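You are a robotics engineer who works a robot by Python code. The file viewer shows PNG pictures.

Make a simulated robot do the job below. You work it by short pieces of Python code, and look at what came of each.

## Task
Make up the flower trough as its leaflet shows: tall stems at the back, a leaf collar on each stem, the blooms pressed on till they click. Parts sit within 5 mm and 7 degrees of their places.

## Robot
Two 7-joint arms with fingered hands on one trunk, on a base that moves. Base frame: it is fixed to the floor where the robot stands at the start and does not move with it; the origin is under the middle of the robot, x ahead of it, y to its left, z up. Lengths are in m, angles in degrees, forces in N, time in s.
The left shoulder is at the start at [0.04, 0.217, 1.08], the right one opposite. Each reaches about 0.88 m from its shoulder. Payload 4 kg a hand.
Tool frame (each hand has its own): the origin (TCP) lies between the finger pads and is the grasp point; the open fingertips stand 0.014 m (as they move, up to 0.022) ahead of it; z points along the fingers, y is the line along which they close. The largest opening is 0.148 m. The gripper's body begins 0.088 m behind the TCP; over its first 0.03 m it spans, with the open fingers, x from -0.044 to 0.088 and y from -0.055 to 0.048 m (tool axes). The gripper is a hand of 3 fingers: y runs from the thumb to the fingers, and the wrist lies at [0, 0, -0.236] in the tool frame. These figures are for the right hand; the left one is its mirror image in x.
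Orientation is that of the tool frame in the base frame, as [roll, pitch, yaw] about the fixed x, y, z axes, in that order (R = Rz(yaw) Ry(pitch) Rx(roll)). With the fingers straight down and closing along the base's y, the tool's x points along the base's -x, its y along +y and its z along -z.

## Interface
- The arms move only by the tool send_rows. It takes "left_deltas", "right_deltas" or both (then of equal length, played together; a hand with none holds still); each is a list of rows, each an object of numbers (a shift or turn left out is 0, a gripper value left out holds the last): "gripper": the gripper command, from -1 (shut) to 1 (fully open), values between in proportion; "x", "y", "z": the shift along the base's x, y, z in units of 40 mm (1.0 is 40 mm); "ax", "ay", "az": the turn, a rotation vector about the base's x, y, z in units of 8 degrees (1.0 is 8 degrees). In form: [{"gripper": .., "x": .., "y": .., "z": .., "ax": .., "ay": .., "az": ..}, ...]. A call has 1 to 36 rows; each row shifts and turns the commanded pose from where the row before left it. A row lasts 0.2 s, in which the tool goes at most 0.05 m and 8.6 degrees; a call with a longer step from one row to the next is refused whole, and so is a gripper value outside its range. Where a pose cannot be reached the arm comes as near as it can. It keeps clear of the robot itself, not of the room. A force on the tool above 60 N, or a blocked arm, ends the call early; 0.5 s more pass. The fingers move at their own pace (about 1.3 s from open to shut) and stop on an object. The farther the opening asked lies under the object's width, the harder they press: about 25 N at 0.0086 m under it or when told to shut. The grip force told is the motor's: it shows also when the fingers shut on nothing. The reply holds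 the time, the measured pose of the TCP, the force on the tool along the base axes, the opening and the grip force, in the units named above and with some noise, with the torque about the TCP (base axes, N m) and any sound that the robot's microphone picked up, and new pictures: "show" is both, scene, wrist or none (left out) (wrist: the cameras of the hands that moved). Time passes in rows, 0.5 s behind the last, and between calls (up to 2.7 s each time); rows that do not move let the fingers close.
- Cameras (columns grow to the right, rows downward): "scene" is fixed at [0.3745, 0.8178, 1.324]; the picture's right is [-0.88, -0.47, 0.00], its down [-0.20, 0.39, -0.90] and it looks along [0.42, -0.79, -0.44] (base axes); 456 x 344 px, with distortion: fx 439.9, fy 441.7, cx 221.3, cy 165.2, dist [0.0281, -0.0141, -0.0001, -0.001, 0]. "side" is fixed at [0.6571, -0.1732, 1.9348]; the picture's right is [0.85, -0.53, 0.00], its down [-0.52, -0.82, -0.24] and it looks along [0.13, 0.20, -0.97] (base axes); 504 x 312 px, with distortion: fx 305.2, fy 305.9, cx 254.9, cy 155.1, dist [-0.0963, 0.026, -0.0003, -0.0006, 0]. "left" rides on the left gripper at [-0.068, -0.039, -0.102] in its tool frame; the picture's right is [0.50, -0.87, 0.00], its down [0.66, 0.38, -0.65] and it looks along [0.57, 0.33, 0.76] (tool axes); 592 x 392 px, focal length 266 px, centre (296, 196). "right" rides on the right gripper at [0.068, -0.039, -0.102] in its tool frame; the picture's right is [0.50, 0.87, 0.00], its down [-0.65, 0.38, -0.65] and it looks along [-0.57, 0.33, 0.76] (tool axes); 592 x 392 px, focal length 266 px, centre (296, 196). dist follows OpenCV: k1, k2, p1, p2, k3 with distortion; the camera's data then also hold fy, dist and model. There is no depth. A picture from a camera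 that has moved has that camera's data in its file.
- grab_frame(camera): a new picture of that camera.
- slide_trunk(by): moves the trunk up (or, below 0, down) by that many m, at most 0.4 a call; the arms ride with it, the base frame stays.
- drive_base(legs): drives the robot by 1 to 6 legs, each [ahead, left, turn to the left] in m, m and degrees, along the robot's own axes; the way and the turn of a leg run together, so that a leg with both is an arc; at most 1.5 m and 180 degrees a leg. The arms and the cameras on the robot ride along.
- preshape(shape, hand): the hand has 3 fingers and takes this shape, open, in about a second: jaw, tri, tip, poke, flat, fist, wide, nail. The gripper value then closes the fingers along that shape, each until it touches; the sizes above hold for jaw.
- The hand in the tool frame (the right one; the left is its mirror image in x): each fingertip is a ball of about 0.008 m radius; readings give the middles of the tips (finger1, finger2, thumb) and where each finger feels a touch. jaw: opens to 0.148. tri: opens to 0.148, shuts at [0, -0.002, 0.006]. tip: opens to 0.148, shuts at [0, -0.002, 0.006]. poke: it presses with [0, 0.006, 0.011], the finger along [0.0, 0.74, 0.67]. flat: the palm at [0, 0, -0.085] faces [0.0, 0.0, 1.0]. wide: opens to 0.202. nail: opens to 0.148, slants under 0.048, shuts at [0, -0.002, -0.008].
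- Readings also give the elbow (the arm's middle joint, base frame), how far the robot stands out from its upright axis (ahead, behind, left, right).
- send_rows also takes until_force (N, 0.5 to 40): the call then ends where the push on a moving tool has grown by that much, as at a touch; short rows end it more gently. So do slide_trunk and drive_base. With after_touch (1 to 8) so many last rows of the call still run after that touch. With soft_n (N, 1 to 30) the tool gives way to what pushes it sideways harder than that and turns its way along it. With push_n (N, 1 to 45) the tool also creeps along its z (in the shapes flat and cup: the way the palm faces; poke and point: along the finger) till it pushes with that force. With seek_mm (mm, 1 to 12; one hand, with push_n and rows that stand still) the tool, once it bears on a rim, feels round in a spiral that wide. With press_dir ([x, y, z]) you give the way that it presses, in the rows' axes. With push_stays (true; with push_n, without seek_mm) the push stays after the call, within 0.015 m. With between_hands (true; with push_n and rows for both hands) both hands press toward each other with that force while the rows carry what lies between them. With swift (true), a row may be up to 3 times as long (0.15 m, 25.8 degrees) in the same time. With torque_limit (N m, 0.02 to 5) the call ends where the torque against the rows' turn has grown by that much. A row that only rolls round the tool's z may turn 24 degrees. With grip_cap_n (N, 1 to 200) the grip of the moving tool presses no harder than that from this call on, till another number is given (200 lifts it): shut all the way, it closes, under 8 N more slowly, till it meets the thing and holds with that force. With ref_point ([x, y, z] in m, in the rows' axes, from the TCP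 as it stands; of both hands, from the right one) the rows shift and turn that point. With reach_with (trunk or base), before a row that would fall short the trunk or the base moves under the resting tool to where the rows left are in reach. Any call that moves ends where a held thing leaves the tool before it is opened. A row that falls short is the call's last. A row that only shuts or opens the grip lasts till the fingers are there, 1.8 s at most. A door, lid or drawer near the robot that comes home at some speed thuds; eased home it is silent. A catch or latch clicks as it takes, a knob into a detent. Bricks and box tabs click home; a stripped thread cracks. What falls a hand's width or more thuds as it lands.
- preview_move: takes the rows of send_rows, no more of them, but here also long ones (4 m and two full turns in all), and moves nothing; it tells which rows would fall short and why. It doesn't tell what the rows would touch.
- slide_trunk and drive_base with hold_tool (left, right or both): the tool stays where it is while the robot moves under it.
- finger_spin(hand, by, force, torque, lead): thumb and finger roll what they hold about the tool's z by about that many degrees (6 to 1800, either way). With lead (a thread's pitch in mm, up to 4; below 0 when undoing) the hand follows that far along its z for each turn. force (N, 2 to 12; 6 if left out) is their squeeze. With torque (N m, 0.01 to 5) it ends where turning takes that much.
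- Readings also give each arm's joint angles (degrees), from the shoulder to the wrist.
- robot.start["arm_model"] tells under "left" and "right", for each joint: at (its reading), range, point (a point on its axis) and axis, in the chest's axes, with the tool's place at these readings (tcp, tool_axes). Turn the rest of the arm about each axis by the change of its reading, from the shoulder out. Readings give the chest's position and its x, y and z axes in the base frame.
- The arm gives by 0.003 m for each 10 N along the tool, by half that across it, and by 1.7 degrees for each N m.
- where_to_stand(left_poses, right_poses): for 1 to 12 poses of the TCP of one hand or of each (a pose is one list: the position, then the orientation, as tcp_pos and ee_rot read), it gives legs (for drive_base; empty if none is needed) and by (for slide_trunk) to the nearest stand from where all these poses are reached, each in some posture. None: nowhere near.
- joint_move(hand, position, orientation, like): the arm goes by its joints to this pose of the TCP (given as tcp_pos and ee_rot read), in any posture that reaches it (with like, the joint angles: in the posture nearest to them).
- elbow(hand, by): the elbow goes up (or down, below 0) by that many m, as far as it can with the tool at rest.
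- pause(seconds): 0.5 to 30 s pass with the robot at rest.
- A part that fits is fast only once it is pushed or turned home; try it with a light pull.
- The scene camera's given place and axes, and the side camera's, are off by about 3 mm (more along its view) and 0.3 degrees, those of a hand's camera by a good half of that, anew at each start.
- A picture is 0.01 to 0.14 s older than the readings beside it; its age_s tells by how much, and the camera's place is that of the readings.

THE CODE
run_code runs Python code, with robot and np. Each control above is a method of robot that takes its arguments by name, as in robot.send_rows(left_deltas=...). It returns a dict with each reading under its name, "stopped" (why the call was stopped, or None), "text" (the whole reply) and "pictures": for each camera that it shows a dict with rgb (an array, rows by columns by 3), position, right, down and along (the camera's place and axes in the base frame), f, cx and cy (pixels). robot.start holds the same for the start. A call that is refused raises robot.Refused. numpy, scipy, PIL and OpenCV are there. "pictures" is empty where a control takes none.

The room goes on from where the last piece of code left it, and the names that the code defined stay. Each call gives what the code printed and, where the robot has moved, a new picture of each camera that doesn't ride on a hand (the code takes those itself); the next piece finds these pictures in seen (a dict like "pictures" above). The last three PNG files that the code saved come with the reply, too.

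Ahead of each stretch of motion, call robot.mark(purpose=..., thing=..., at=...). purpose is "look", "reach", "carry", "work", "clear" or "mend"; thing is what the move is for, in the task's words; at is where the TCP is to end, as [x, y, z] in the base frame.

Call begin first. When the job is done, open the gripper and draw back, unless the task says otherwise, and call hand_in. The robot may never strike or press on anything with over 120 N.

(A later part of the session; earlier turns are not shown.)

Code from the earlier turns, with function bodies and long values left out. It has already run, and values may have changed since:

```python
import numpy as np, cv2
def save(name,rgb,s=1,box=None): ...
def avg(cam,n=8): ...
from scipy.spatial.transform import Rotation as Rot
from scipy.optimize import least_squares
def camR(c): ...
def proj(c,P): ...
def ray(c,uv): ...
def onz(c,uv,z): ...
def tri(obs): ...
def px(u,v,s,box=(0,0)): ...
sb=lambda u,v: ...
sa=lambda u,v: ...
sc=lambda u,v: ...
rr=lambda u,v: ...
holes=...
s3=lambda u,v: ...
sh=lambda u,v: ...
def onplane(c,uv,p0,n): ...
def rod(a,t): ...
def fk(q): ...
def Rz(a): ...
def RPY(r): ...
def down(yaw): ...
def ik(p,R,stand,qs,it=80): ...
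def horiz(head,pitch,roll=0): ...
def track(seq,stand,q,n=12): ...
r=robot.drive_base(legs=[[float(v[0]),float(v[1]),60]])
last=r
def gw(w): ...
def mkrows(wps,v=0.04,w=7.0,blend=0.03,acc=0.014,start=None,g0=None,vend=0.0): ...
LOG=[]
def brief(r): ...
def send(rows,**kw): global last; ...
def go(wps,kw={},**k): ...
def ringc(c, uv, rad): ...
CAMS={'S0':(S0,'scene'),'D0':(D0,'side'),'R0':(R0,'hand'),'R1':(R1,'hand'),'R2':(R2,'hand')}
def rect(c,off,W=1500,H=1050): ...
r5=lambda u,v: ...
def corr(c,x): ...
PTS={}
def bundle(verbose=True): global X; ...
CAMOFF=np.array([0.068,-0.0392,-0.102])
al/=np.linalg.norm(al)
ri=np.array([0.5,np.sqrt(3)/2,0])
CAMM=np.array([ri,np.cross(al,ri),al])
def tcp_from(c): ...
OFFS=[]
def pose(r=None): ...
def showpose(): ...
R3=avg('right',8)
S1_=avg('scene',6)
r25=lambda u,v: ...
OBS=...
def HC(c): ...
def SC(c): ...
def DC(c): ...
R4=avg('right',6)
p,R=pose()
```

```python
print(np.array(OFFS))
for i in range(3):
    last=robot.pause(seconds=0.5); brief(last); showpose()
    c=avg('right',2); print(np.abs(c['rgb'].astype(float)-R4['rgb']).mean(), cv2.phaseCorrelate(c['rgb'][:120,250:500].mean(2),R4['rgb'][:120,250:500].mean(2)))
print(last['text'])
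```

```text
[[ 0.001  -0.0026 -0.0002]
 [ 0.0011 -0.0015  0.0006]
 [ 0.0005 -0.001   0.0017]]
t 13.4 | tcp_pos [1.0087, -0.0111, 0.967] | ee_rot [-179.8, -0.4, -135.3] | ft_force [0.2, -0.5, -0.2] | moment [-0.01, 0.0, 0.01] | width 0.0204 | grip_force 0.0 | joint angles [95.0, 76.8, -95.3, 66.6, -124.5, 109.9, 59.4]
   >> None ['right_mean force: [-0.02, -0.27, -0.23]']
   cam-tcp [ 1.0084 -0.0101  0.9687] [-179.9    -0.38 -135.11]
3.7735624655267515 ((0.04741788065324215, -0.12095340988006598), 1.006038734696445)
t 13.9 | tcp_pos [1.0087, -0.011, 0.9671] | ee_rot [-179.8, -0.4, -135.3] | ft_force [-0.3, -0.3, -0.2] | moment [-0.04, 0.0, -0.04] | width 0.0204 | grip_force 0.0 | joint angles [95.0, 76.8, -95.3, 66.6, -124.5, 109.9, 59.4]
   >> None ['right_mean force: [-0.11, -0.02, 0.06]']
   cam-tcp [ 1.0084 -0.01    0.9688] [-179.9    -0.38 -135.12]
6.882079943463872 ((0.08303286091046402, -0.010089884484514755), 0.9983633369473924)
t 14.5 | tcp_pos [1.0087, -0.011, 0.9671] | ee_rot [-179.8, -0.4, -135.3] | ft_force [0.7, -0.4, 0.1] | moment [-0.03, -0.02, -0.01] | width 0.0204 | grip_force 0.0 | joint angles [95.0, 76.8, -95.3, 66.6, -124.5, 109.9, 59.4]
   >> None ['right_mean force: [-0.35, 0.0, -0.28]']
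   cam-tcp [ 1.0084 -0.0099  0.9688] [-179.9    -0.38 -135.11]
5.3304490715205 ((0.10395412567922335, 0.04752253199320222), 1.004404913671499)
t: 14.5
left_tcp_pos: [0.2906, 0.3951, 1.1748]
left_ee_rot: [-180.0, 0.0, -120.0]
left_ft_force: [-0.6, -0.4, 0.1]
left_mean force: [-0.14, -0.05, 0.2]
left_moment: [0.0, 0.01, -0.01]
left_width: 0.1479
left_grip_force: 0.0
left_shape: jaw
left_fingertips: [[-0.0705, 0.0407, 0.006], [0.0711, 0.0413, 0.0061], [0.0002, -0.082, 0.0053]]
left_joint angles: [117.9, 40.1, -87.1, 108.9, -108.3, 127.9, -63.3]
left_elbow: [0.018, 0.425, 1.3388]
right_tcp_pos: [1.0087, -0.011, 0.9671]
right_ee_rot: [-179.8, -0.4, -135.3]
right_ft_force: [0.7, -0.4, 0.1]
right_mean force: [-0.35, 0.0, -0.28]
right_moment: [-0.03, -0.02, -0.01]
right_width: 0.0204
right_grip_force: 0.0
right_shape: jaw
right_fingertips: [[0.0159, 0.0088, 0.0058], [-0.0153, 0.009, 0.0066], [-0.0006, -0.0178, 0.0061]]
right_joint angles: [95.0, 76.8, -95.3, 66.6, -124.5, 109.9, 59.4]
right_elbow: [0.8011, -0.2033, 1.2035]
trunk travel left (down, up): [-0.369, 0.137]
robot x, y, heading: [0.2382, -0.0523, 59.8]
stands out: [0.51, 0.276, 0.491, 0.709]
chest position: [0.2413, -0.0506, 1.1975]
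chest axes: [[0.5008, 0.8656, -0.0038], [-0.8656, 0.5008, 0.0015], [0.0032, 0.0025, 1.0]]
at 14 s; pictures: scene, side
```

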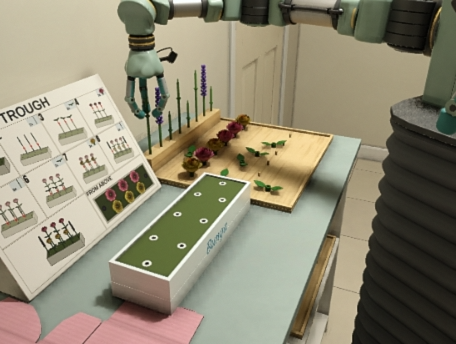

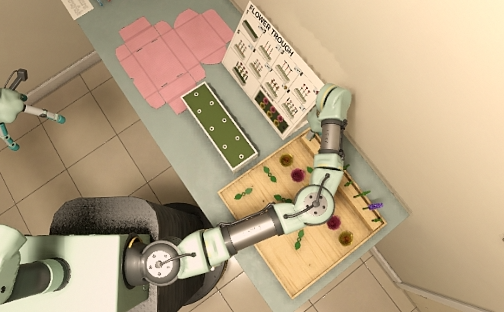

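```python
CAMS['R4']=(R4,'hand')
for k,a in {'L':(1338,744),'B1':(1306,693),'B2':(1343,595),'B3':(1395,457),'F1':(1426,674)}.items(): OBS.append(('R4',k,ringc(R4,r25(*a),9 if k=='B3' else 7.5),0.3))
OBS+=[('R4','T1t',r25(741,598),0.6),('R4','T1b',r25(737,229),0.5),('R4','V1t',r25(577,274),0.4),('R4','T1m',r25(739,403),0.5),('R4','V1b',r25(678,48),0.6)]
RD={'R0':robot.start,'R1':r,'R2':LOG[0],'R3':LOG[1],'R4':LOG[2]}
def camfrom(c,rd):
    p,R=pose(rd); c2=dict(c); c2['position']=p+R@CAMOFF; c2['right'],c2['down'],c2['along']=CAMM@R.T; return c2
def resid():
    for cn in CAMS:
        e=np.array([proj(corr(CAMS[c][0],X[CAMS[c][1]]),PTS[k])[0]-uv for c,k,uv,sg in OBS if c==cn]); print(cn,np.sqrt((e**2).mean()).round(2),end='; ')
    print()
given={k:CAMS[k][0] for k in RD}
s=bundle(); print('given cost',s.cost); resid(); print([PTS[k] for k in ['T1t','T1m','T1b','B1','B3']])
for k in RD: CAMS[k]=(camfrom(given[k],RD[k]),'hand')
s=bundle(); print('reading cost',s.cost); resid(); print([PTS[k] for k in ['T1t','T1m','T1b','B1','B3']])
for k in RD:
    p,R=pose(RD[k]); pc,Rc=tcp_from(given[k]); q=RD[k]['right_joint angles']; P,Rr,_,_=fk(q); C=np.array(RD[k]['chest axes']).T
    print(k,'cam-read',(pc-p)*1000,np.degrees(Rot.from_matrix(Rc@R.T).as_rotvec()).round(2),'fk-read',(C@P+RD[k]['chest position']-p)*1000,np.degrees(Rot.from_matrix(C@Rr@R.T).as_rotvec()).round(2))
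```

```text
rms 0.9715398175954029 {'scene': array([-0.0024, -0.0005,  0.002 ,  0.0032, -0.0094,  0.0031]), 'side': array([ 0.001 , -0.0001, -0.0046,  0.0016, -0.0083, -0.0001]), 'hand': array([-0.003 , -0.0003, -0.0019,  0.0039, -0.0013, -0.0004])} sd hand [0.0008 0.0013 0.0016 0.0012 0.0011 0.0008]
given cost 70.13728690439746
S0 0.52; D0 0.22; R0 0.34; R1 0.15; R2 0.24; R3 0.66; R4 0.69; 
[array([ 1.0115, -0.0119,  1.0063]), array([ 1.0112, -0.0122,  0.9532]), array([ 1.0117, -0.0122,  0.8497]), array([0.7756, 0.3037, 0.8683]), array([0.7854, 0.1342, 0.8678])]
rms 0.6453185593058233 {'scene': array([ 0.    ,  0.0014,  0.0015,  0.0031, -0.0102,  0.0069]), 'side': array([ 0.0012,  0.0005, -0.0018,  0.0031, -0.0052,  0.0007]), 'hand': array([ 0.0005,  0.0003, -0.0013,  0.0008, -0.0053, -0.0002])} sd hand [0.0007 0.0012 0.0016 0.001  0.001  0.0006]
reading cost 36.273840189125345
S0 0.47; D0 0.19; R0 0.19; R1 0.11; R2 0.21; R3 0.43; R4 0.44; 
[array([ 1.0081, -0.0112,  1.0044]), array([ 1.0077, -0.0119,  0.9513]), array([ 1.0079, -0.0124,  0.8484]), array([0.7714, 0.3035, 0.8667]), array([0.7817, 0.1338, 0.8662])]
R0 cam-read [-0.6472  2.6886  0.1413] [0.1  0.03 0.1 ] fk-read [-5.5678  0.6905  2.1713] [ 0.   -0.16  0.16]
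R1 cam-read [-0.3145 -0.3848  0.3968] [ 0.07  0.09 -0.  ] fk-read [-2.9686 -4.4178  2.6109] [ 0.23 -0.13  0.04]
R2 cam-read [-0.6524  2.6979 -0.186 ] [-0.01 -0.   -0.05] fk-read [-3.9885 -3.5872  2.8494] [ 0.14 -0.06  0.1 ]
R3 cam-read [0.0613 1.8243 0.5773] [0.17 0.02 0.03] fk-read [-2.8716 -3.689   2.072 ] [ 0.22 -0.11  0.1 ]
R4 cam-read [-0.3255  1.0454  1.6778] [0.08 0.04 0.19] fk-read [-1.7089 -3.5286  2.8947] [ 0.16 -0.1   0.12]
at 14 s; pictures: none, as the robot has not moved
```

```python
def pose(r=None):
    r=r or last; return np.array(r['right_tcp_pos'],float),RPY(r['right_ee_rot'])
def hand(n=6,name=None):
    c=camfrom(avg('right',n),last); c['rd']=last
    if name: CAMS[name]=(c,'hand')
    return c
r_=send([dict(gripper=-1.0),dict(gripper=-1.0)],grip_cap_n=20)
print(last['right_fingertips']); print([l for l in last['text'].split('\n') if 'touch' in l])
R5=hand(); save('a.png',R5['rgb'],5,(200,60,400,280))
```

```text
t 15.9 | tcp_pos [1.0087, -0.0107, 0.967] | ee_rot [-179.8, -0.5, -135.1] | ft_force [0.2, 0.3, -0.8] | moment [0.04, -0.02, 0.03] | width 0.0027 | grip_force 20.2 | joint angles [95.0, 76.8, -95.3, 66.6, -124.4, 109.9, 59.4]
   >> None ['right_mean force: [-0.08, 0.23, 0.19]', 'right_touch: [[0.0041, 0.0036, 0.0054], [-0.0034, 0.0023, 0.0082], [0.0004, -0.0012, 0.0047]]', "right joints allow a turn about the tool's z of: [110.0, -230.0]"]
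[[0.008, 0.0053, 0.0054], [-0.0076, 0.0043, 0.0051], [0.0003, -0.0065, 0.0045]]
['right_touch: [[0.0041, 0.0036, 0.0054], [-0.0034, 0.0023, 0.0082], [0.0004, -0.0012, 0.0047]]']
at 16 s; pictures: scene, side, a.png
```

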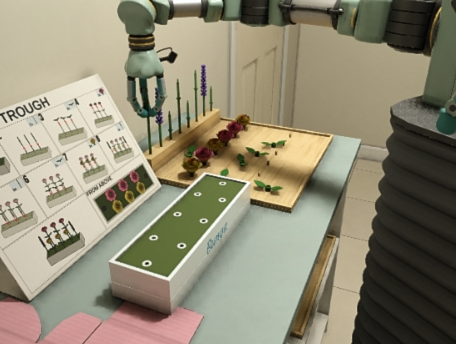

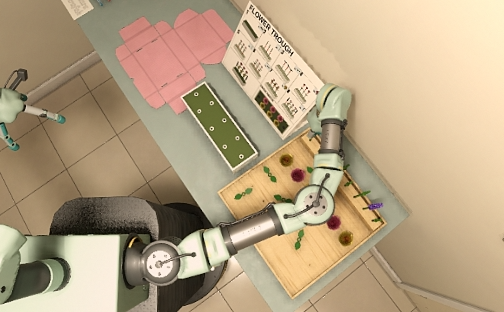

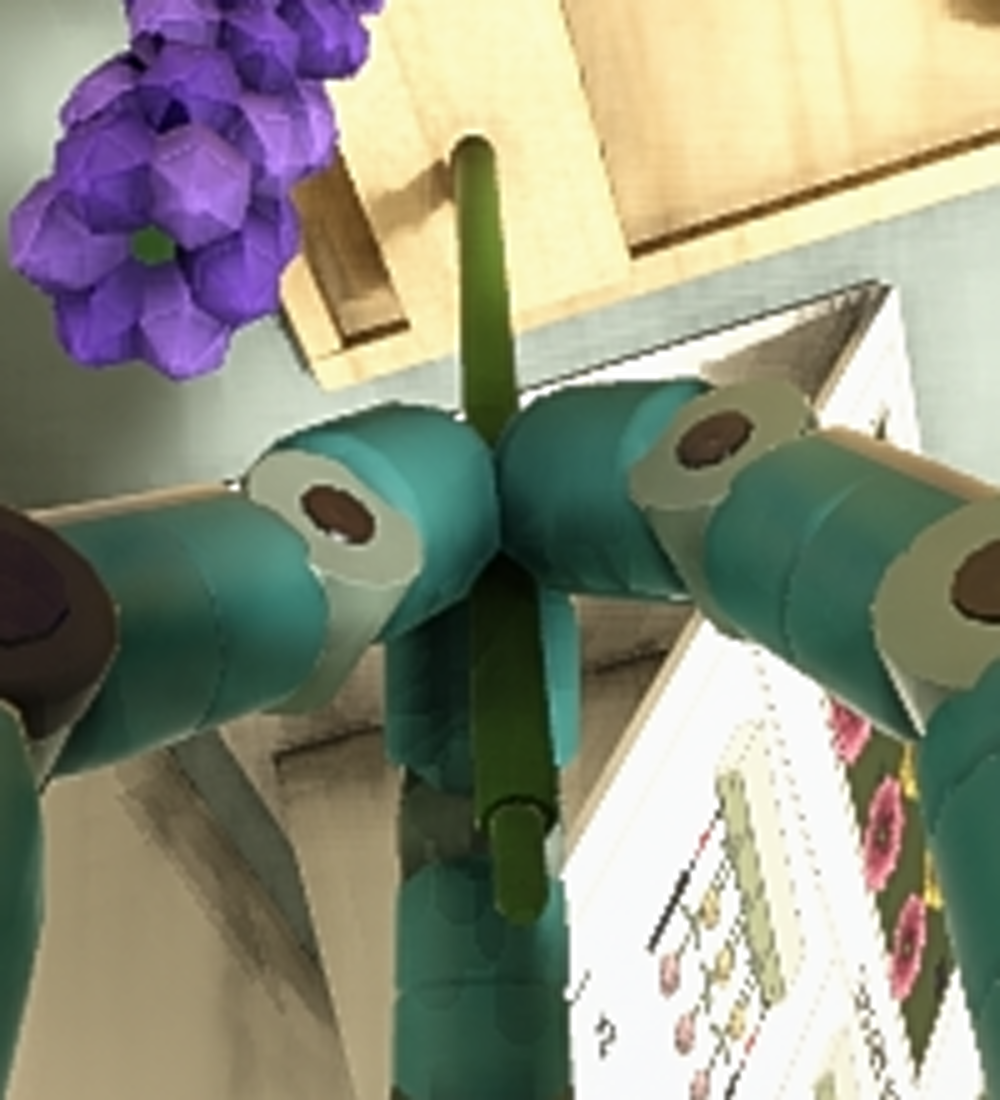

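```python
robot.mark(purpose='carry',thing='tall stem',at=[0.772,0.304,0.99])
p,R=pose()
go([(p+[0,0,0.02],None,-1,0.01),(p+[0,0,0.065],None,-1,0.02)])
print(last['right_fingertips'])
R6=hand(); save('a.png',R6['rgb'],5,(200,30,400,280))
S2_=avg('scene',8); save('b.png',S2_['rgb'],8,(110,30,210,170))
```

```text
t 17.6 | tcp_pos [1.0081, -0.0096, 1.0326] | ee_rot [-179.7, -0.4, -135.2] | ft_force [0.2, -0.4, -0.1] | moment [0.01, 0.04, 0.03] | width 0.0026 | grip_force 20.4 | joint angles [105.4, 75.6, -96.7, 65.1, -133.1, 123.3, 51.5]
   >> None ['right_touch: [[0.0039, 0.0027, 0.0057], [-0.0037, 0.0036, 0.0068], [0.0007, -0.0007, 0.0054]]', "right joints allow a turn about the tool's z of: [120.0, -230.0]"]
[[0.008, 0.0053, 0.0054], [-0.0076, 0.0043, 0.0051], [0.0003, -0.0065, 0.0045]]
at 18 s; pictures: scene, side, a.png, b.png
```

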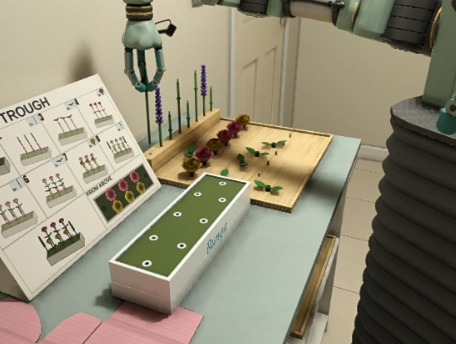

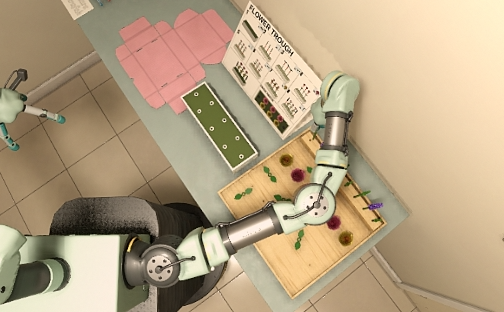

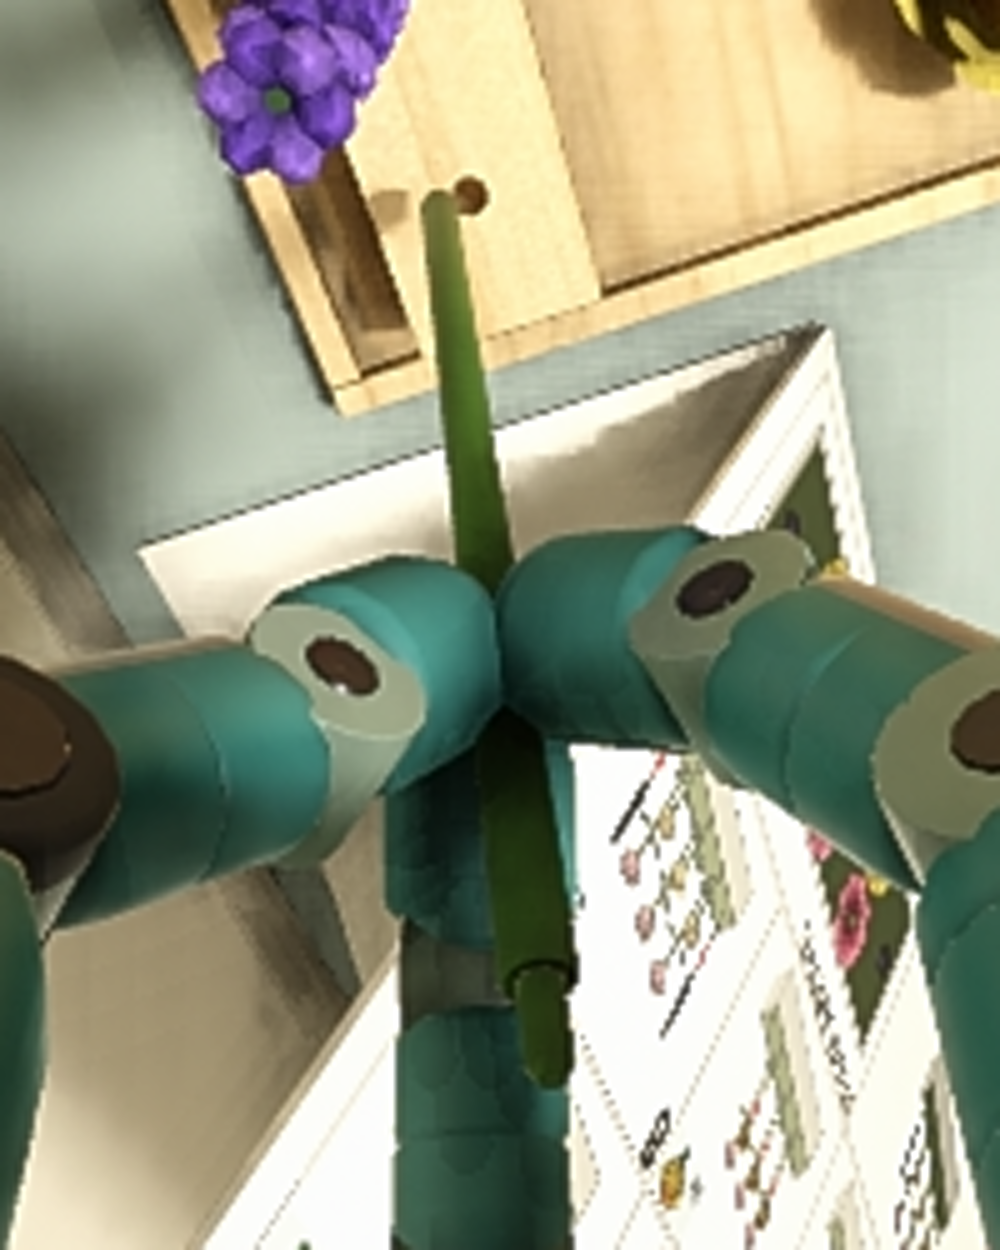

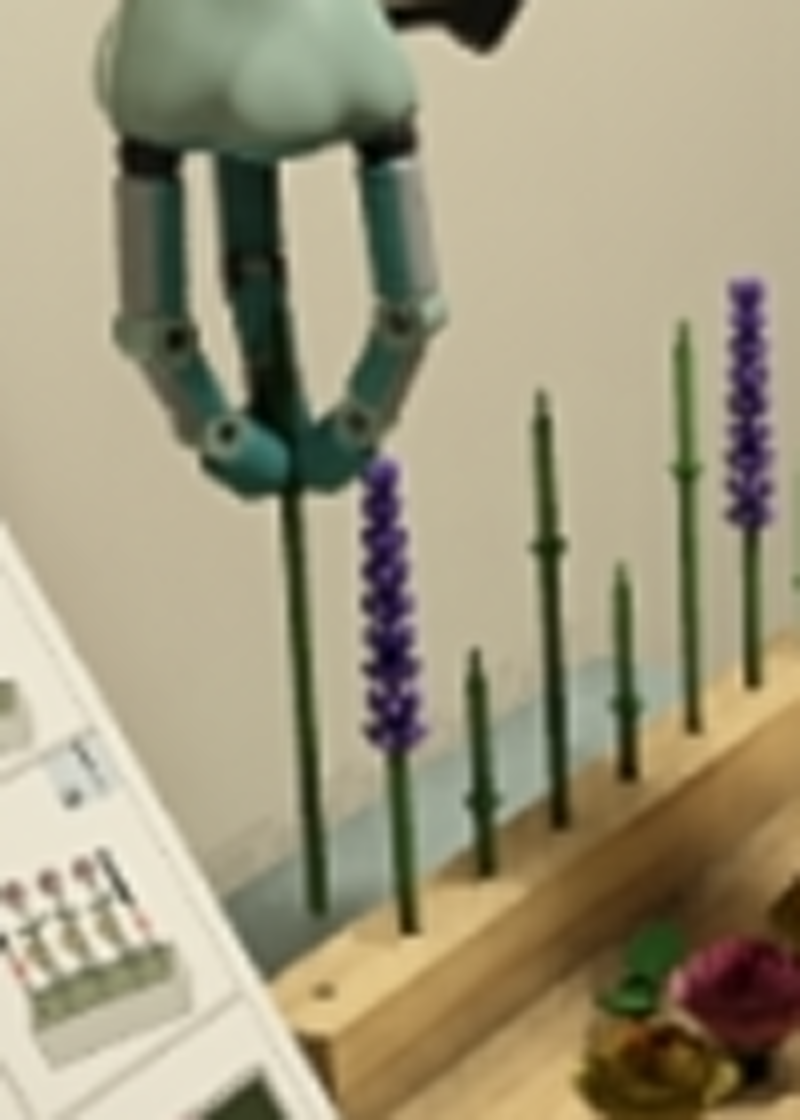

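```python
CAMS['R6']=(R6,'hand'); h5=lambda u,v:px(u,v,5,(200,30)); s8=lambda u,v:px(u,v,8,(110,30))
OBS+=[('R6','T1b',h5(471,195),0.3),('R6','V1t',h5(277,100),0.3)]
OBS=[o for o in OBS if not(o[0]=='S0' and o[1]=='T1b')]+[('S0','T1b',s8(323,990),0.3)]
def bundle(verbose=True,sp=0.0008,sr=0.001):
    global X,XI
    names=sorted({o[1] for o in OBS}); idx={n:i for i,n in enumerate(names)}
    P0=np.array([PTS[n] if n in PTS else tri([(CAMS[c][0],uv) for c,k,uv,s in OBS if k==n])[0] for n in names])
    grp={'scene':0,'side':1,'hand':2}; by={}
    for c,k,uv,s in OBS: by.setdefault(c,[]).append((idx[k],uv,s))
    by={c:(np.array([o[0] for o in v]),np.array([o[1] for o in v]),np.array([o[2] for o in v])) for c,v in by.items()}
    hc=[c for c in by if CAMS[c][1]=='hand']; n0=18+6*len(hc)
    sg=np.r_[[.003,.003,.006],[.005]*3,[.003,.003,.006],[.005]*3,[.0015,.0015,.003],[.003]*3,([sp]*3+[sr]*3)*len(hc)]
    def res(x):
        P=x[n0:].reshape(-1,3); out=[]
        for c,(ii,uv,s) in by.items():
            g=grp[CAMS[c][1]]; d=x[6*g:6*g+6]
            if g==2: j=18+6*hc.index(c); d=d+x[j:j+6]
            out.append(((proj(corr(CAMS[c][0],d),P[ii])-uv)/s[:,None]).ravel())
        hz=np.array([P[idx[k],2] for k in holes])
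        return np.concatenate(out+[x[:n0]/sg,(hz-hz.mean())/0.0002,[(proj(corr(NOM,x[12:18]),[-0.026,0.015,0.006])[0,0]-295.5)/0.3]])
    s=least_squares(res,np.r_[np.zeros(n0),P0.ravel()],x_scale=1e-3,loss='soft_l1')
    X={g:s.x[6*i:6*i+6] for g,i in grp.items()}; XI={c:s.x[18+6*i:24+6*i] for i,c in enumerate(hc)}
    for n,i in idx.items(): PTS[n]=s.x[n0:].reshape(-1,3)[i]
    if verbose:
        sd=np.sqrt(np.diag(np.linalg.inv(s.jac.T@s.jac)))
        print('cost',s.cost,X,'sd hand',sd[12:18]); print({c:(v[:3]*1000).round(1) for c,v in XI.items()})
    return s
NOM=dict(position=CAMOFF,right=CAMM[0],down=CAMM[1],along=CAMM[2],f=266.4,cx=295.5,cy=195.5)
for k in CAMS:
    if CAMS[k][1]=='hand': CAMS[k][0]['cx']=295.5; CAMS[k][0]['cy']=195.5
def hand(n=6,name=None):
    c=camfrom(avg('right',n),last); c['rd']=last; c['cx']=295.5; c['cy']=195.5
    if name: CAMS[name]=(c,'hand')
    return c
s=bundle()
for k in ['T1t','T1m','T1b','V1t','B1','B2','B3','T2t','T3t']: print(k,PTS[k])
c6=corr(R6,X['hand']+XI['R6'])
foot,e=tri([(c6,h5(439,206)),(SC(S2_),s8(318,913))]); print('foot',foot,e)
TC=lambda:corr(NOM,X['hand'])
def totool(c,P): # point in world -> tool frame via the camera
    t=TC(); return t['position']+((P-c['position'])@camR(c).T)@camR(t)
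ft=totool(c6,foot); print('foot tool',ft)
print('top tool',onz(TC(),h5(547,1068),-(PTS['T1t'][2]-0.967)))
print('before: top',onz(TC(),px(520,903,5,(200,60)),-(PTS['T1t'][2]-0.967)),'base',onz(TC(),px(474,153,5,(200,60)),0.967-PTS['T1b'][2]))
print('open: top',onz(TC(),r25(741,598),-(PTS['T1t'][2]-0.967)),'base',onz(TC(),r25(737,229),0.967-PTS['T1b'][2]))
```

```text
cost 19.334543786142074 {'scene': array([ 0.0003,  0.0044,  0.0005,  0.0004, -0.0092,  0.0036]), 'side': array([ 0.0013,  0.0007, -0.0017,  0.0029, -0.0064,  0.0009]), 'hand': array([-0.0004,  0.0005, -0.001 , -0.0027, -0.002 ,  0.001 ])} sd hand [0.0003 0.0014 0.0021 0.0018 0.0018 0.0015]
{'R1': array([ 0.7, -0.2,  0.4]), 'R2': array([-0. ,  0. ,  0.1]), 'R0': array([ 0.2,  0.8, -0.1]), 'R3': array([ 0.3, -0.5,  0.1]), 'R4': array([-0.6,  0.5, -0.3]), 'R6': array([-0.3, -0.3, -0.2])}
T1t [ 1.0087 -0.0129  1.0062]
T1m [ 1.0089 -0.0127  0.9524]
T1b [ 1.0092 -0.0134  0.8492]
V1t [ 1.0124 -0.0641  1.0039]
B1 [0.7729 0.3033 0.8653]
B2 [0.778  0.2182 0.8652]
B3 [0.783  0.1333 0.8651]
T2t [ 1.0186 -0.1692  1.0069]
T3t [ 1.0248 -0.2732  1.008 ]
foot [ 1.0137 -0.019   0.8731] [ 0.0335 -0.0346 -0.1356 -0.0224]
foot tool [ 0.0014 -0.0093  0.1595]
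top tool [ 0.003   0.004  -0.0392]
before: top [ 0.0034  0.0014 -0.0392] base [ 0.0018 -0.002   0.1178]
open: top [ 0.0027 -0.0014 -0.0392] base [ 0.0011 -0.0015  0.1178]
at 18 s; pictures: none, as the robot has not moved
```

```python
def upright(d,yaw):
    R=down(yaw); a=R@(np.array(d)/np.linalg.norm(d)); b=np.array([0,0,-1.]); v=np.cross(a,b); s=np.linalg.norm(v)
    return (Rot.from_rotvec(v/s*np.arctan2(s,a@b)).as_matrix() if s>1e-9 else np.eye(3))@R
gp=np.array([0.0008,0.0016,0.005]); d=ft-gp; Rt=upright(d,216)
tgt=PTS['B1']+[0,0,0.012]-Rt@ft; print(tgt)
go([([0.90,0.04,1.062],None,-1),(tgt+[0.005,-0.02,0.025],Rt,-1),(tgt,Rt,-1,0.015)],blend=0.05)
R7=hand(name='R7'); save('a.png',R7['rgb'],5,(200,30,400,280))
S3_=avg('scene',8); save('b.png',S3_['rgb'],8,(100,90,230,280))
```

```text
[0.7747 0.3022 1.0371]
t 21.5 | tcp_pos [0.7748, 0.3017, 1.0375] | ee_rot [175.8, 0.4, -143.6] | ft_force [0.4, -0.7, 0.1] | moment [0.0, -0.03, 0.0] | width 0.0029 | grip_force 19.7 | joint angles [96.3, 43.0, -85.8, 79.4, -124.6, 117.0, 111.5]
   >> None ['right_touch: [[0.0036, 0.0038, 0.0067], [-0.0044, 0.0038, 0.0082], [0.0001, -0.0009, 0.005]]', "right joints allow a turn about the tool's z of: [80.0, -290.0]"]
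at 22 s; pictures: scene, side, a.png, b.png
```

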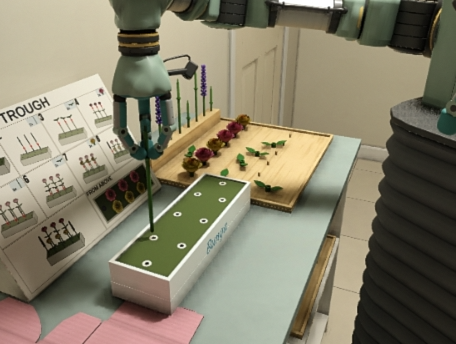

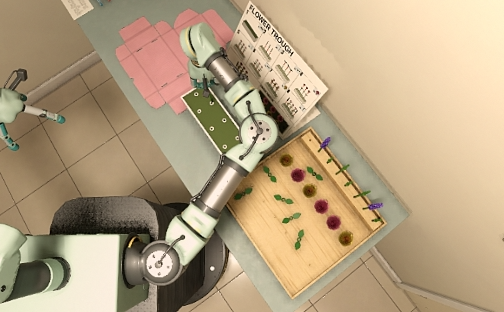

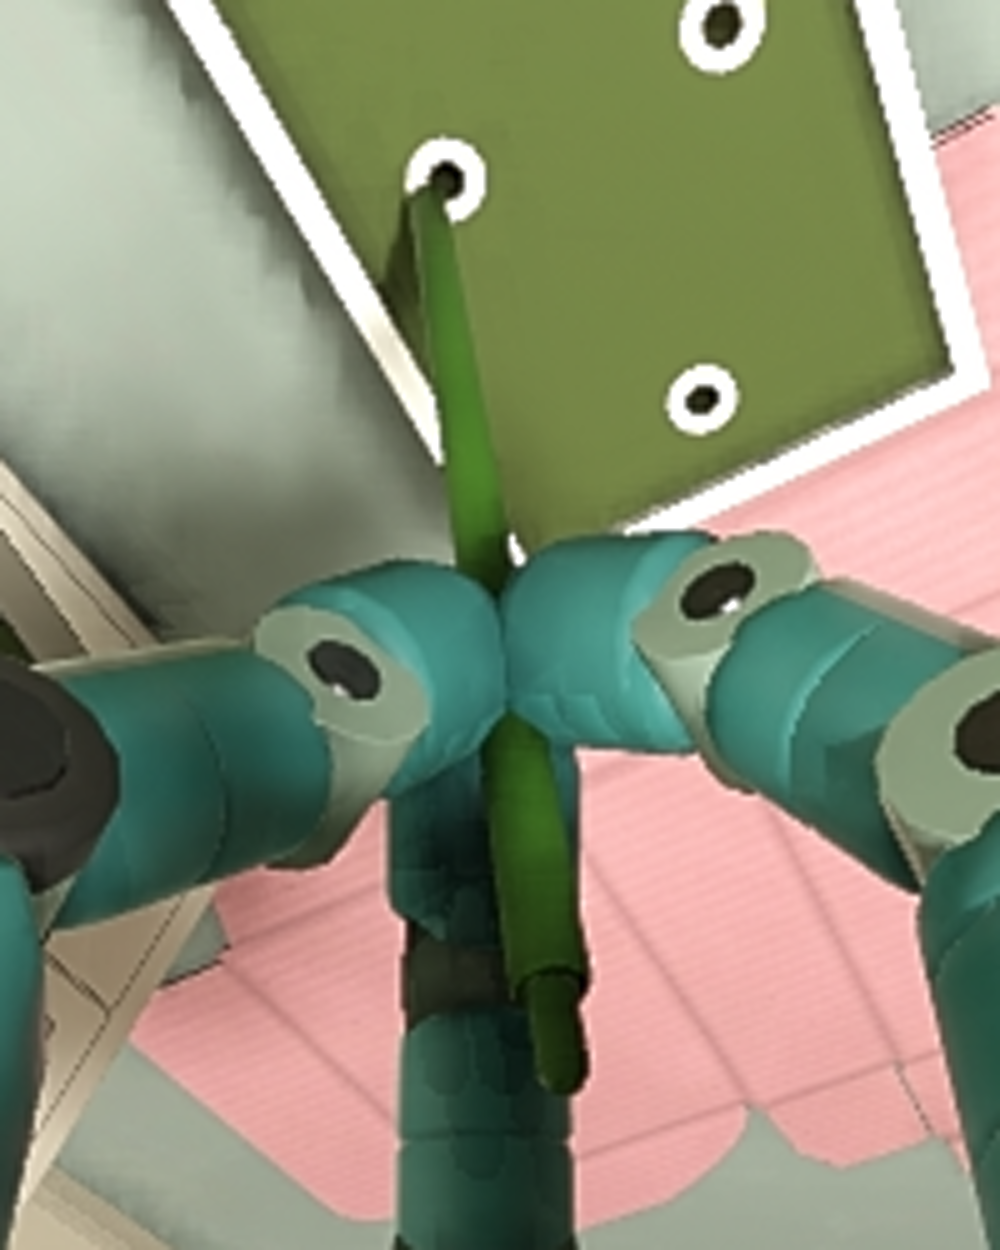

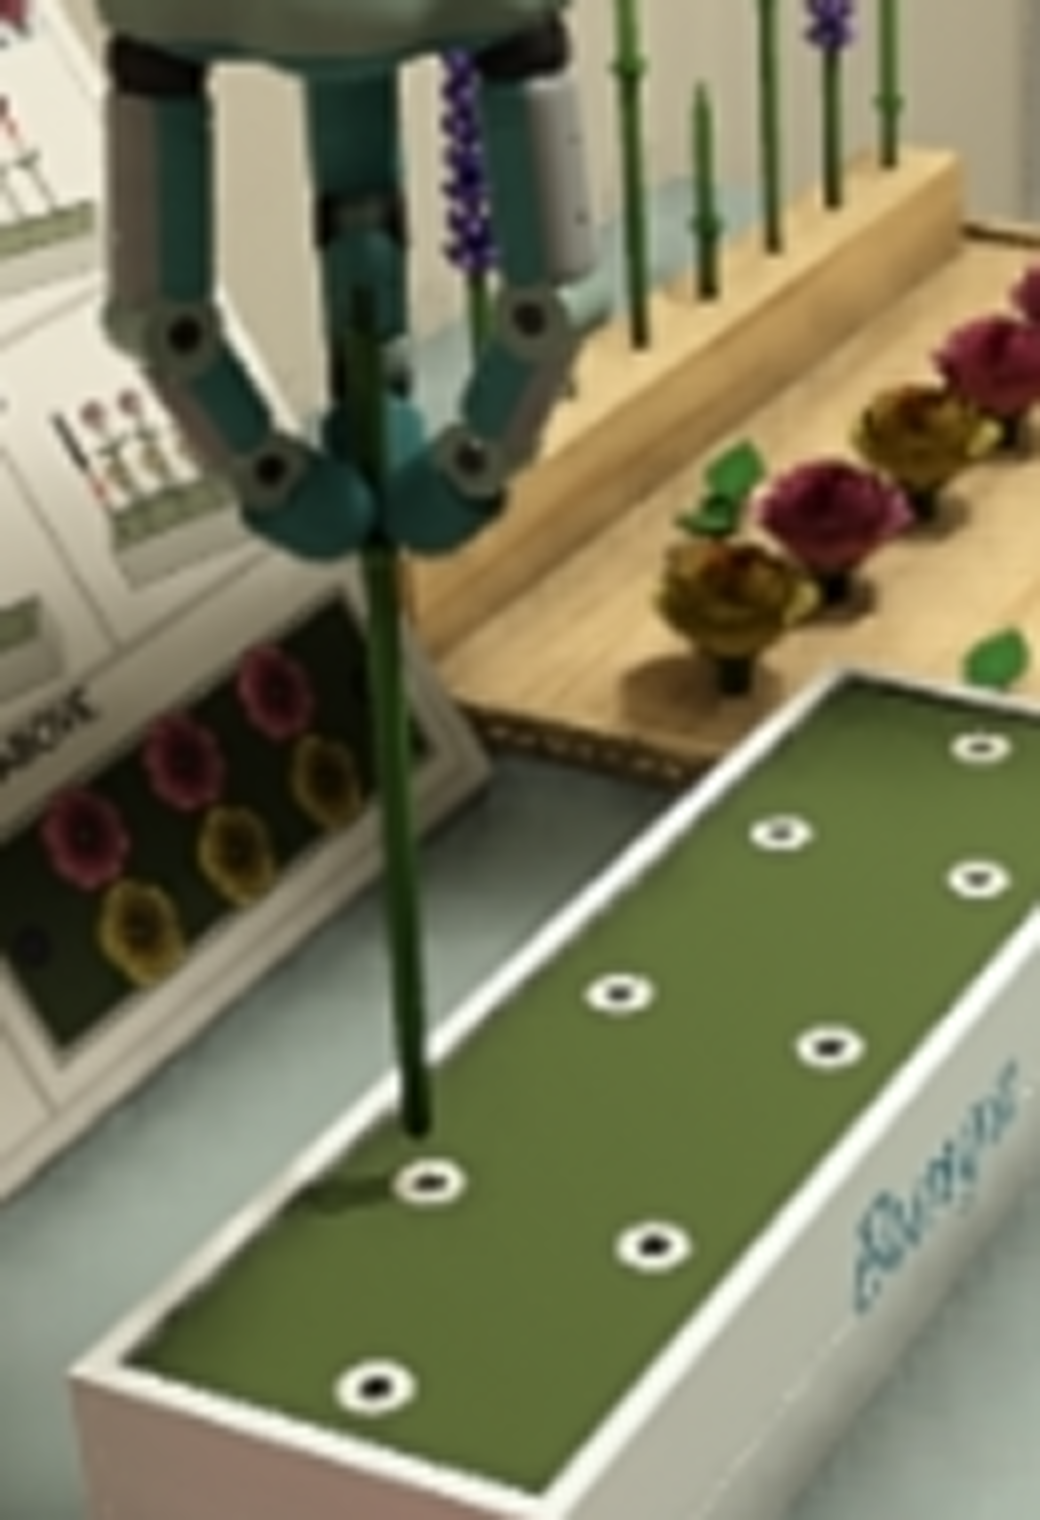

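```python
b8=lambda u,v:px(u,v,8,(100,90))
save('a.png',R7['rgb'],16,(265,45,315,100))
def ringsee(c,cn,keys,add=True):
    out={}
    cc=HC(c)
    for k in keys:
        u=proj(cc,PTS[k])[0]; dist=(PTS[k]-cc['position'])@cc['along']
        if not(10<u[0]<580 and 10<u[1]<380): continue
        try: uv=ringc(c,u,0.0085*266/dist*1.15+1.5)
        except Exception as ex: print(k,ex); continue
        out[k]=uv; print(k,uv,uv-u)
        if add: OBS.append((cn,k,uv,0.3))
    return out
ringsee(R7,'R7',['L','F1','B2','F2'])
OBS.append(('R7','B1',h5(446,180),0.3))
s=bundle()
def anchor(c,P,uv):
    # shift camera so that P projects on uv
    c2=dict(c); r=ray(c,uv); d=P-c['position']; c2['position']=P-r*(d@r); return c2
ch=anchor(corr(R7,X['hand']+XI['R7']),PTS['B1'],h5(446,180)); cs=anchor(SC(S3_),PTS['B1'],b8(429,1182))
foot,e=tri([(ch,h5(428,204)),(cs,b8(417,1128))]); print((foot-PTS['B1'])*1000,e,totool(ch,foot))
top,e=tri([(ch,h5(562,1073)),(cs,b8(358,288))]); print((top-PTS['B1'])*1000,e,totool(ch,top),np.linalg.norm(top-foot))
```

```text
L [339.9842 109.4107] [ 1.7828 -0.2142]
F1 [344.0176  34.287 ] [ 2.1602 -0.9585]
cost 21.048584541154668 {'scene': array([ 0.0009,  0.0041,  0.0001,  0.0008, -0.0087,  0.0045]), 'side': array([ 0.0014,  0.0006, -0.0016,  0.0028, -0.006 ,  0.0016]), 'hand': array([-0.0005,  0.0007, -0.0008, -0.0026, -0.0028,  0.0014])} sd hand [0.0003 0.0015 0.0021 0.0018 0.0018 0.0015]
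{'R1': array([ 0.9, -0.3,  0.3]), 'R2': array([ 0.2, -0. , -0.1]), 'R0': array([ 0.2,  0.6, -0.2]), 'R3': array([ 0.5, -0.4,  0. ]), 'R4': array([-0.4,  0.6, -0.4]), 'R6': array([-0.2, -0.2, -0.1]), 'R7': array([-1.1,  0. ,  0.5])}
[ 3.5876 -1.2907 12.3772] [ 0.0594 -0.0757 -0.1875 -0.0402] [ 0.0006 -0.0112  0.1589]
[  0.347    1.0842 208.9847] [-0.035   0.0562  0.2033  0.1637] [ 0.0004  0.007  -0.0369] 0.19664856421137694
at 22 s; pictures: a.png
```

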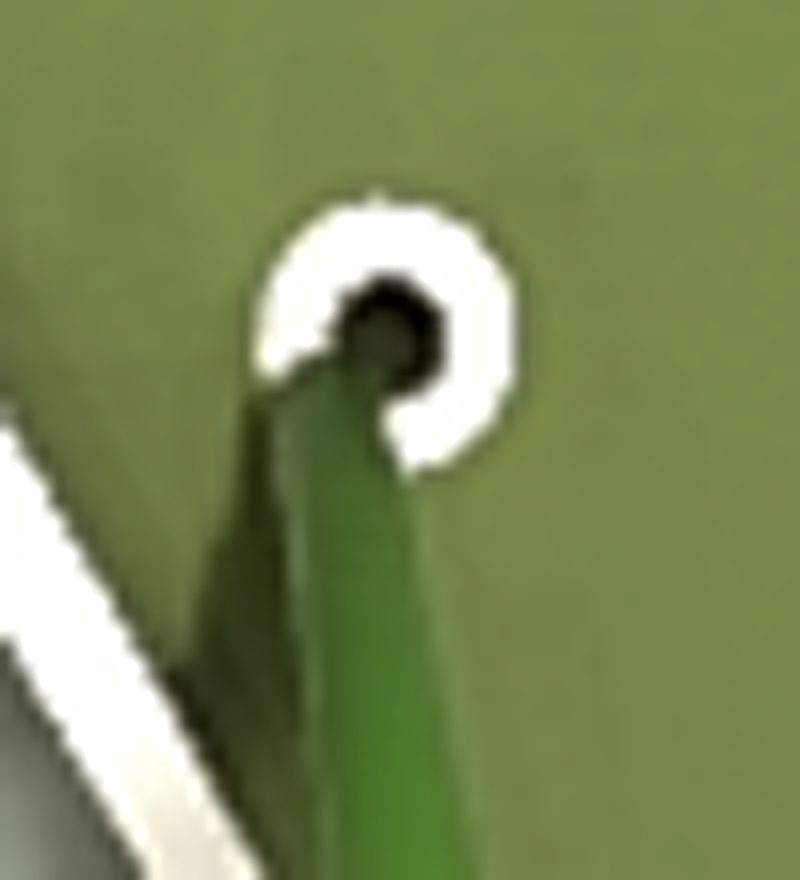

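```python
ft=totool(ch,foot); tp=totool(ch,top); p,R=pose()
fw=p+R@ft; Rt=upright(ft-tp,216)
hole=fw-(foot-PTS['B1']); print(hole)
robot.mark(purpose='work',thing='tall stem',at=list(hole-Rt@ft-[0,0,0.04]))
go([(hole+[0,0,0.005]-Rt@ft,Rt,-1,0.005),(hole+[0,0,-0.045]-Rt@ft,Rt,-1,0.005)],blend=0.002,kw=dict(until_force=4))
p,R=pose(); print('foot rel',(p+R@ft-hole)*1000)
c=hand(); save('a.png',c['rgb'],5,(200,30,400,280))
```

```text
[0.7713 0.3037 0.8658]
t 23.0 | tcp_pos [0.7754, 0.3019, 1.0258] | ee_rot [174.7, 0.4, -144.2] | ft_force [0.4, -0.4, 0.8] | moment [-0.01, -0.01, 0.02] | width 0.0034 | grip_force 20.0 | joint angles [94.4, 43.9, -84.5, 80.7, -124.4, 115.1, 113.3]
   >> stopped in row 5 (right hand): the force on the tool changed by as much as was asked; the commanded pose now lies on the row's line, as far along as the tool got ['right_touch: [[0.0032, 0.0041, 0.0072], [-0.0037, 0.0042, 0.0082], [-0.0003, -0.0006, 0.0046]]', "right joints allow a turn about the tool's z of: [80.0, -290.0]", "stopped in row 5 (right hand): the force on the tool changed by as much as was asked; the commanded pose now lies on the row's line, as far along as the tool got"]
foot rel [2.4059 1.3882 0.7161]
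at 23 s; pictures: scene, side, a.png
```

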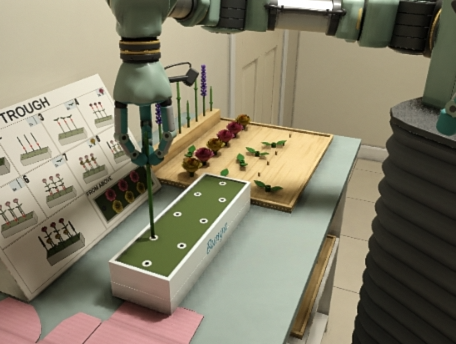

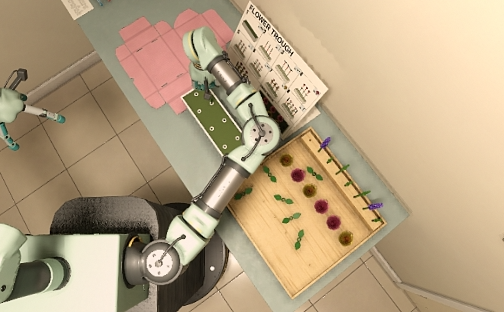

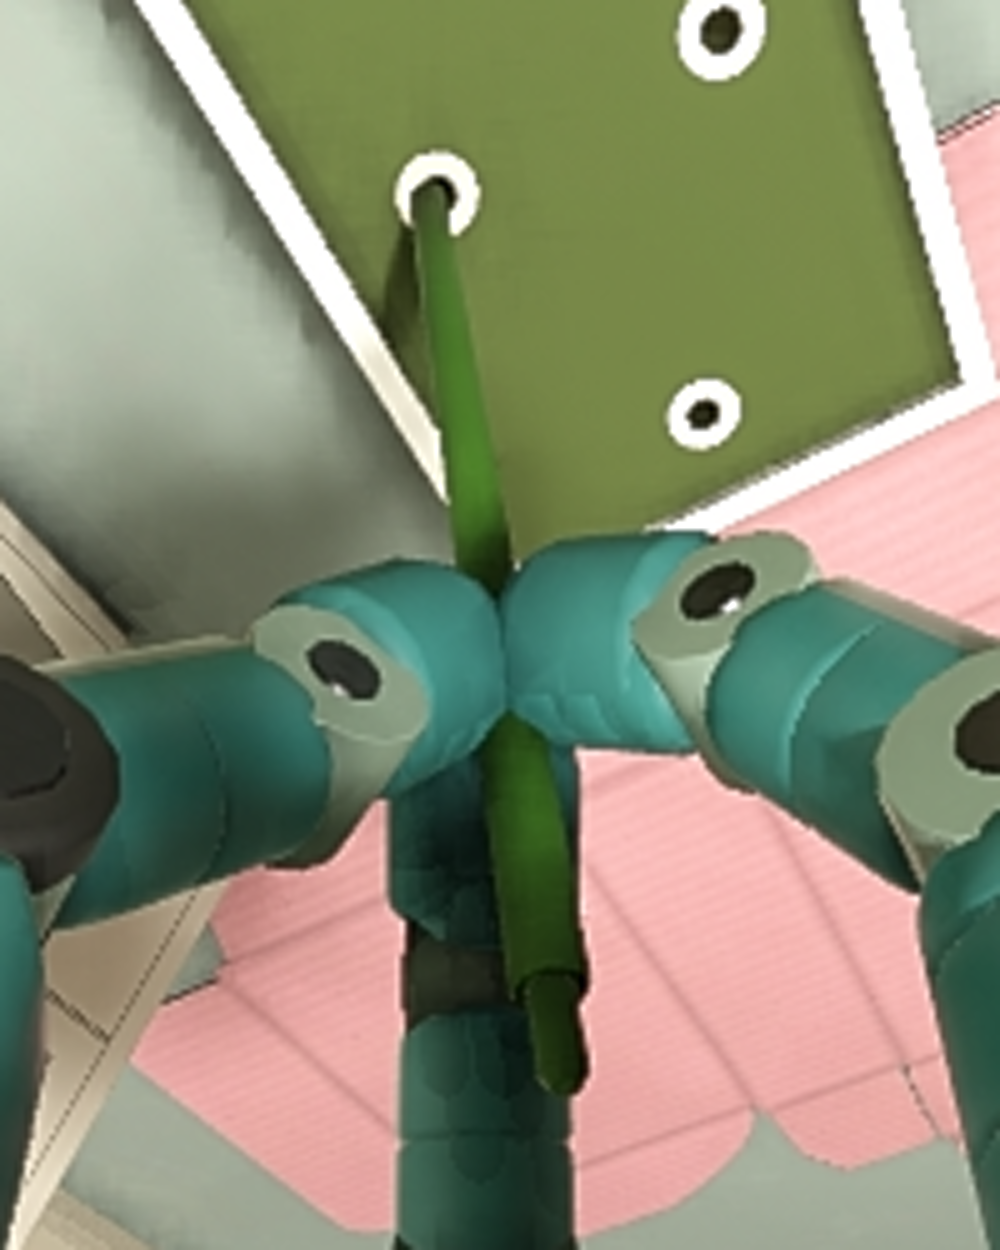

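```python
print('target tcp',hole-Rt@ft,Rot.from_matrix(Rt).as_euler('xyz',degrees=True))
c7=anchor(HC(c),PTS['B1'],h5(438,193)); e=onz(c7,h5(430,204),PTS['B1'][2])-PTS['B1']; print(e*1000)
def step(d,**kw): return dict(x=float(d[0]/0.04),y=float(d[1]/0.04),z=float(d[2]/0.04),**kw)
send([step([-e[0]*0.3,-e[1]*0.3,0.002]),step([-e[0]*0.7,-e[1]*0.7,0])])
p,R=pose(); print('foot rel',(p+R@ft-hole)*1000)
c=hand(); save('a.png',c['rgb'],16,(265,45,315,100))
```

```text
target tcp [0.7738 0.3011 1.0251] [ 174.6965    0.063  -144.0029]
[2.1634 1.1163 0.    ]
t 24.1 | tcp_pos [0.7736, 0.2995, 1.0274] | ee_rot [174.7, 0.4, -144.3] | ft_force [-0.1, -0.7, -0.5] | moment [0.0, -0.01, 0.02] | width 0.0029 | grip_force 20.2 | joint angles [94.4, 44.2, -84.4, 81.6, -124.4, 115.3, 113.9]
   >> None ['right_touch: [[0.0036, 0.0042, 0.0071], [-0.0039, 0.004, 0.0082], [-0.0005, -0.0012, 0.0053]]', "right joints allow a turn about the tool's z of: [80.0, -290.0]"]
foot rel [ 0.6115 -1.0089  2.3161]
at 24 s; pictures: scene, side, a.png
```

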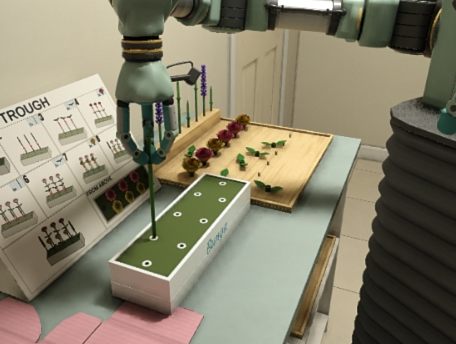

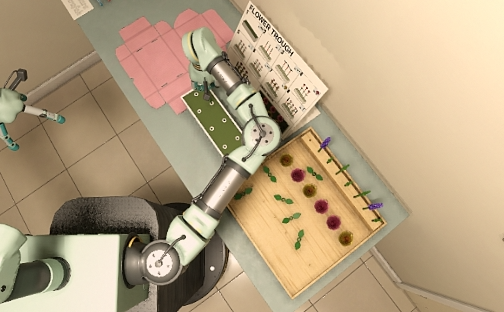

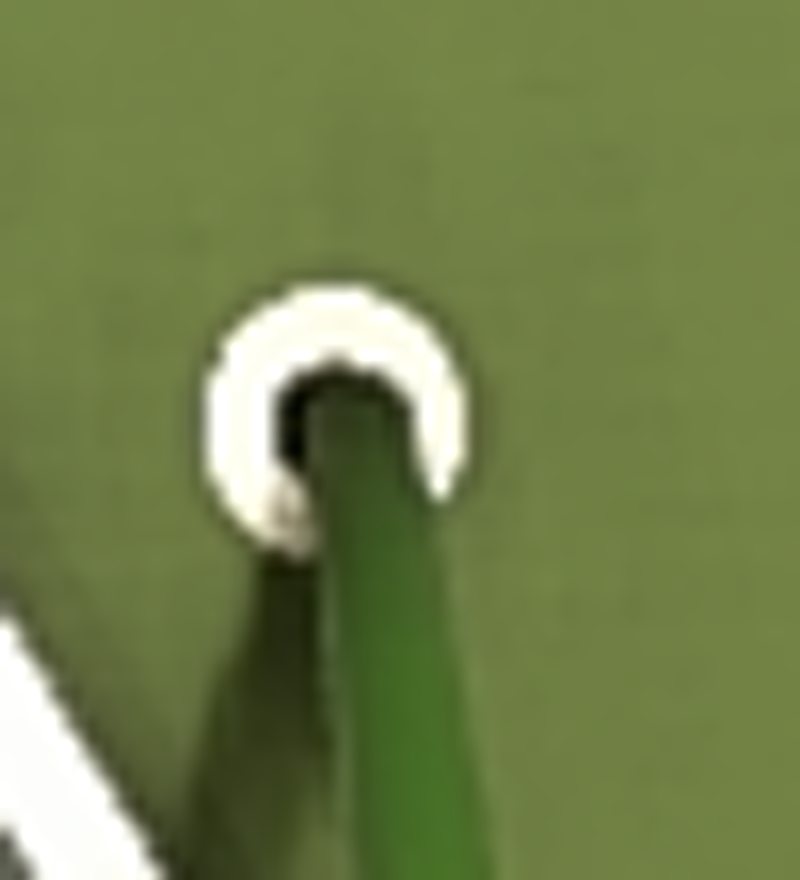

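```python
h16=lambda u,v:px(u,v,16,(265,45))
c7=anchor(HC(c),PTS['B1'],h16(336,422)); e=onz(c7,h16(360,420),PTS['B1'][2]+0.0016)-PTS['B1']; print(e*1000)
showpose()
send([step([-e[0]*0.7,-e[1]*0.7,0]),step([0,0,-0.001]),step([0,0,-0.002]),step([0,0,-0.003])]+[step([0,0,-0.005])]*9,until_force=4)
p,R=pose(); print('foot rel',(p+R@ft-hole)*1000); showpose()
c=hand(); save('a.png',c['rgb'],5,(200,30,400,280))
```

```text
[-1.4626 -0.0185  1.6   ]
   cam-tcp [0.7736 0.2995 1.0274] [ 174.7    0.4 -144.3]
t 27.1 | tcp_pos [0.7736, 0.298, 0.9905] | ee_rot [174.7, 0.4, -144.2] | ft_force [0.5, -0.1, 1.5] | moment [0.0, -0.05, 0.02] | width 0.0023 | grip_force 20.2 | joint angles [89.8, 44.6, -83.6, 82.4, -125.1, 111.1, 115.9]
   >> stopped in row 13 (right hand): the force on the tool changed by as much as was asked; the commanded pose now lies on the row's line, as far along as the tool got ['right_touch: [[0.0033, 0.004, 0.0066], [-0.0046, 0.0037, 0.0079], [0.0001, -0.0016, 0.006]]', "right joints allow a turn about the tool's z of: [80.0, -290.0]", "stopped in row 13 (right hand): the force on the tool changed by as much as was asked; the commanded pose now lies on the row's line, as far along as the tool got"]
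foot rel [  0.6059  -2.5118 -34.5839]
   cam-tcp [0.7736 0.298  0.9905] [ 174.7    0.4 -144.2]
at 27 s; pictures: scene, side, a.png
```

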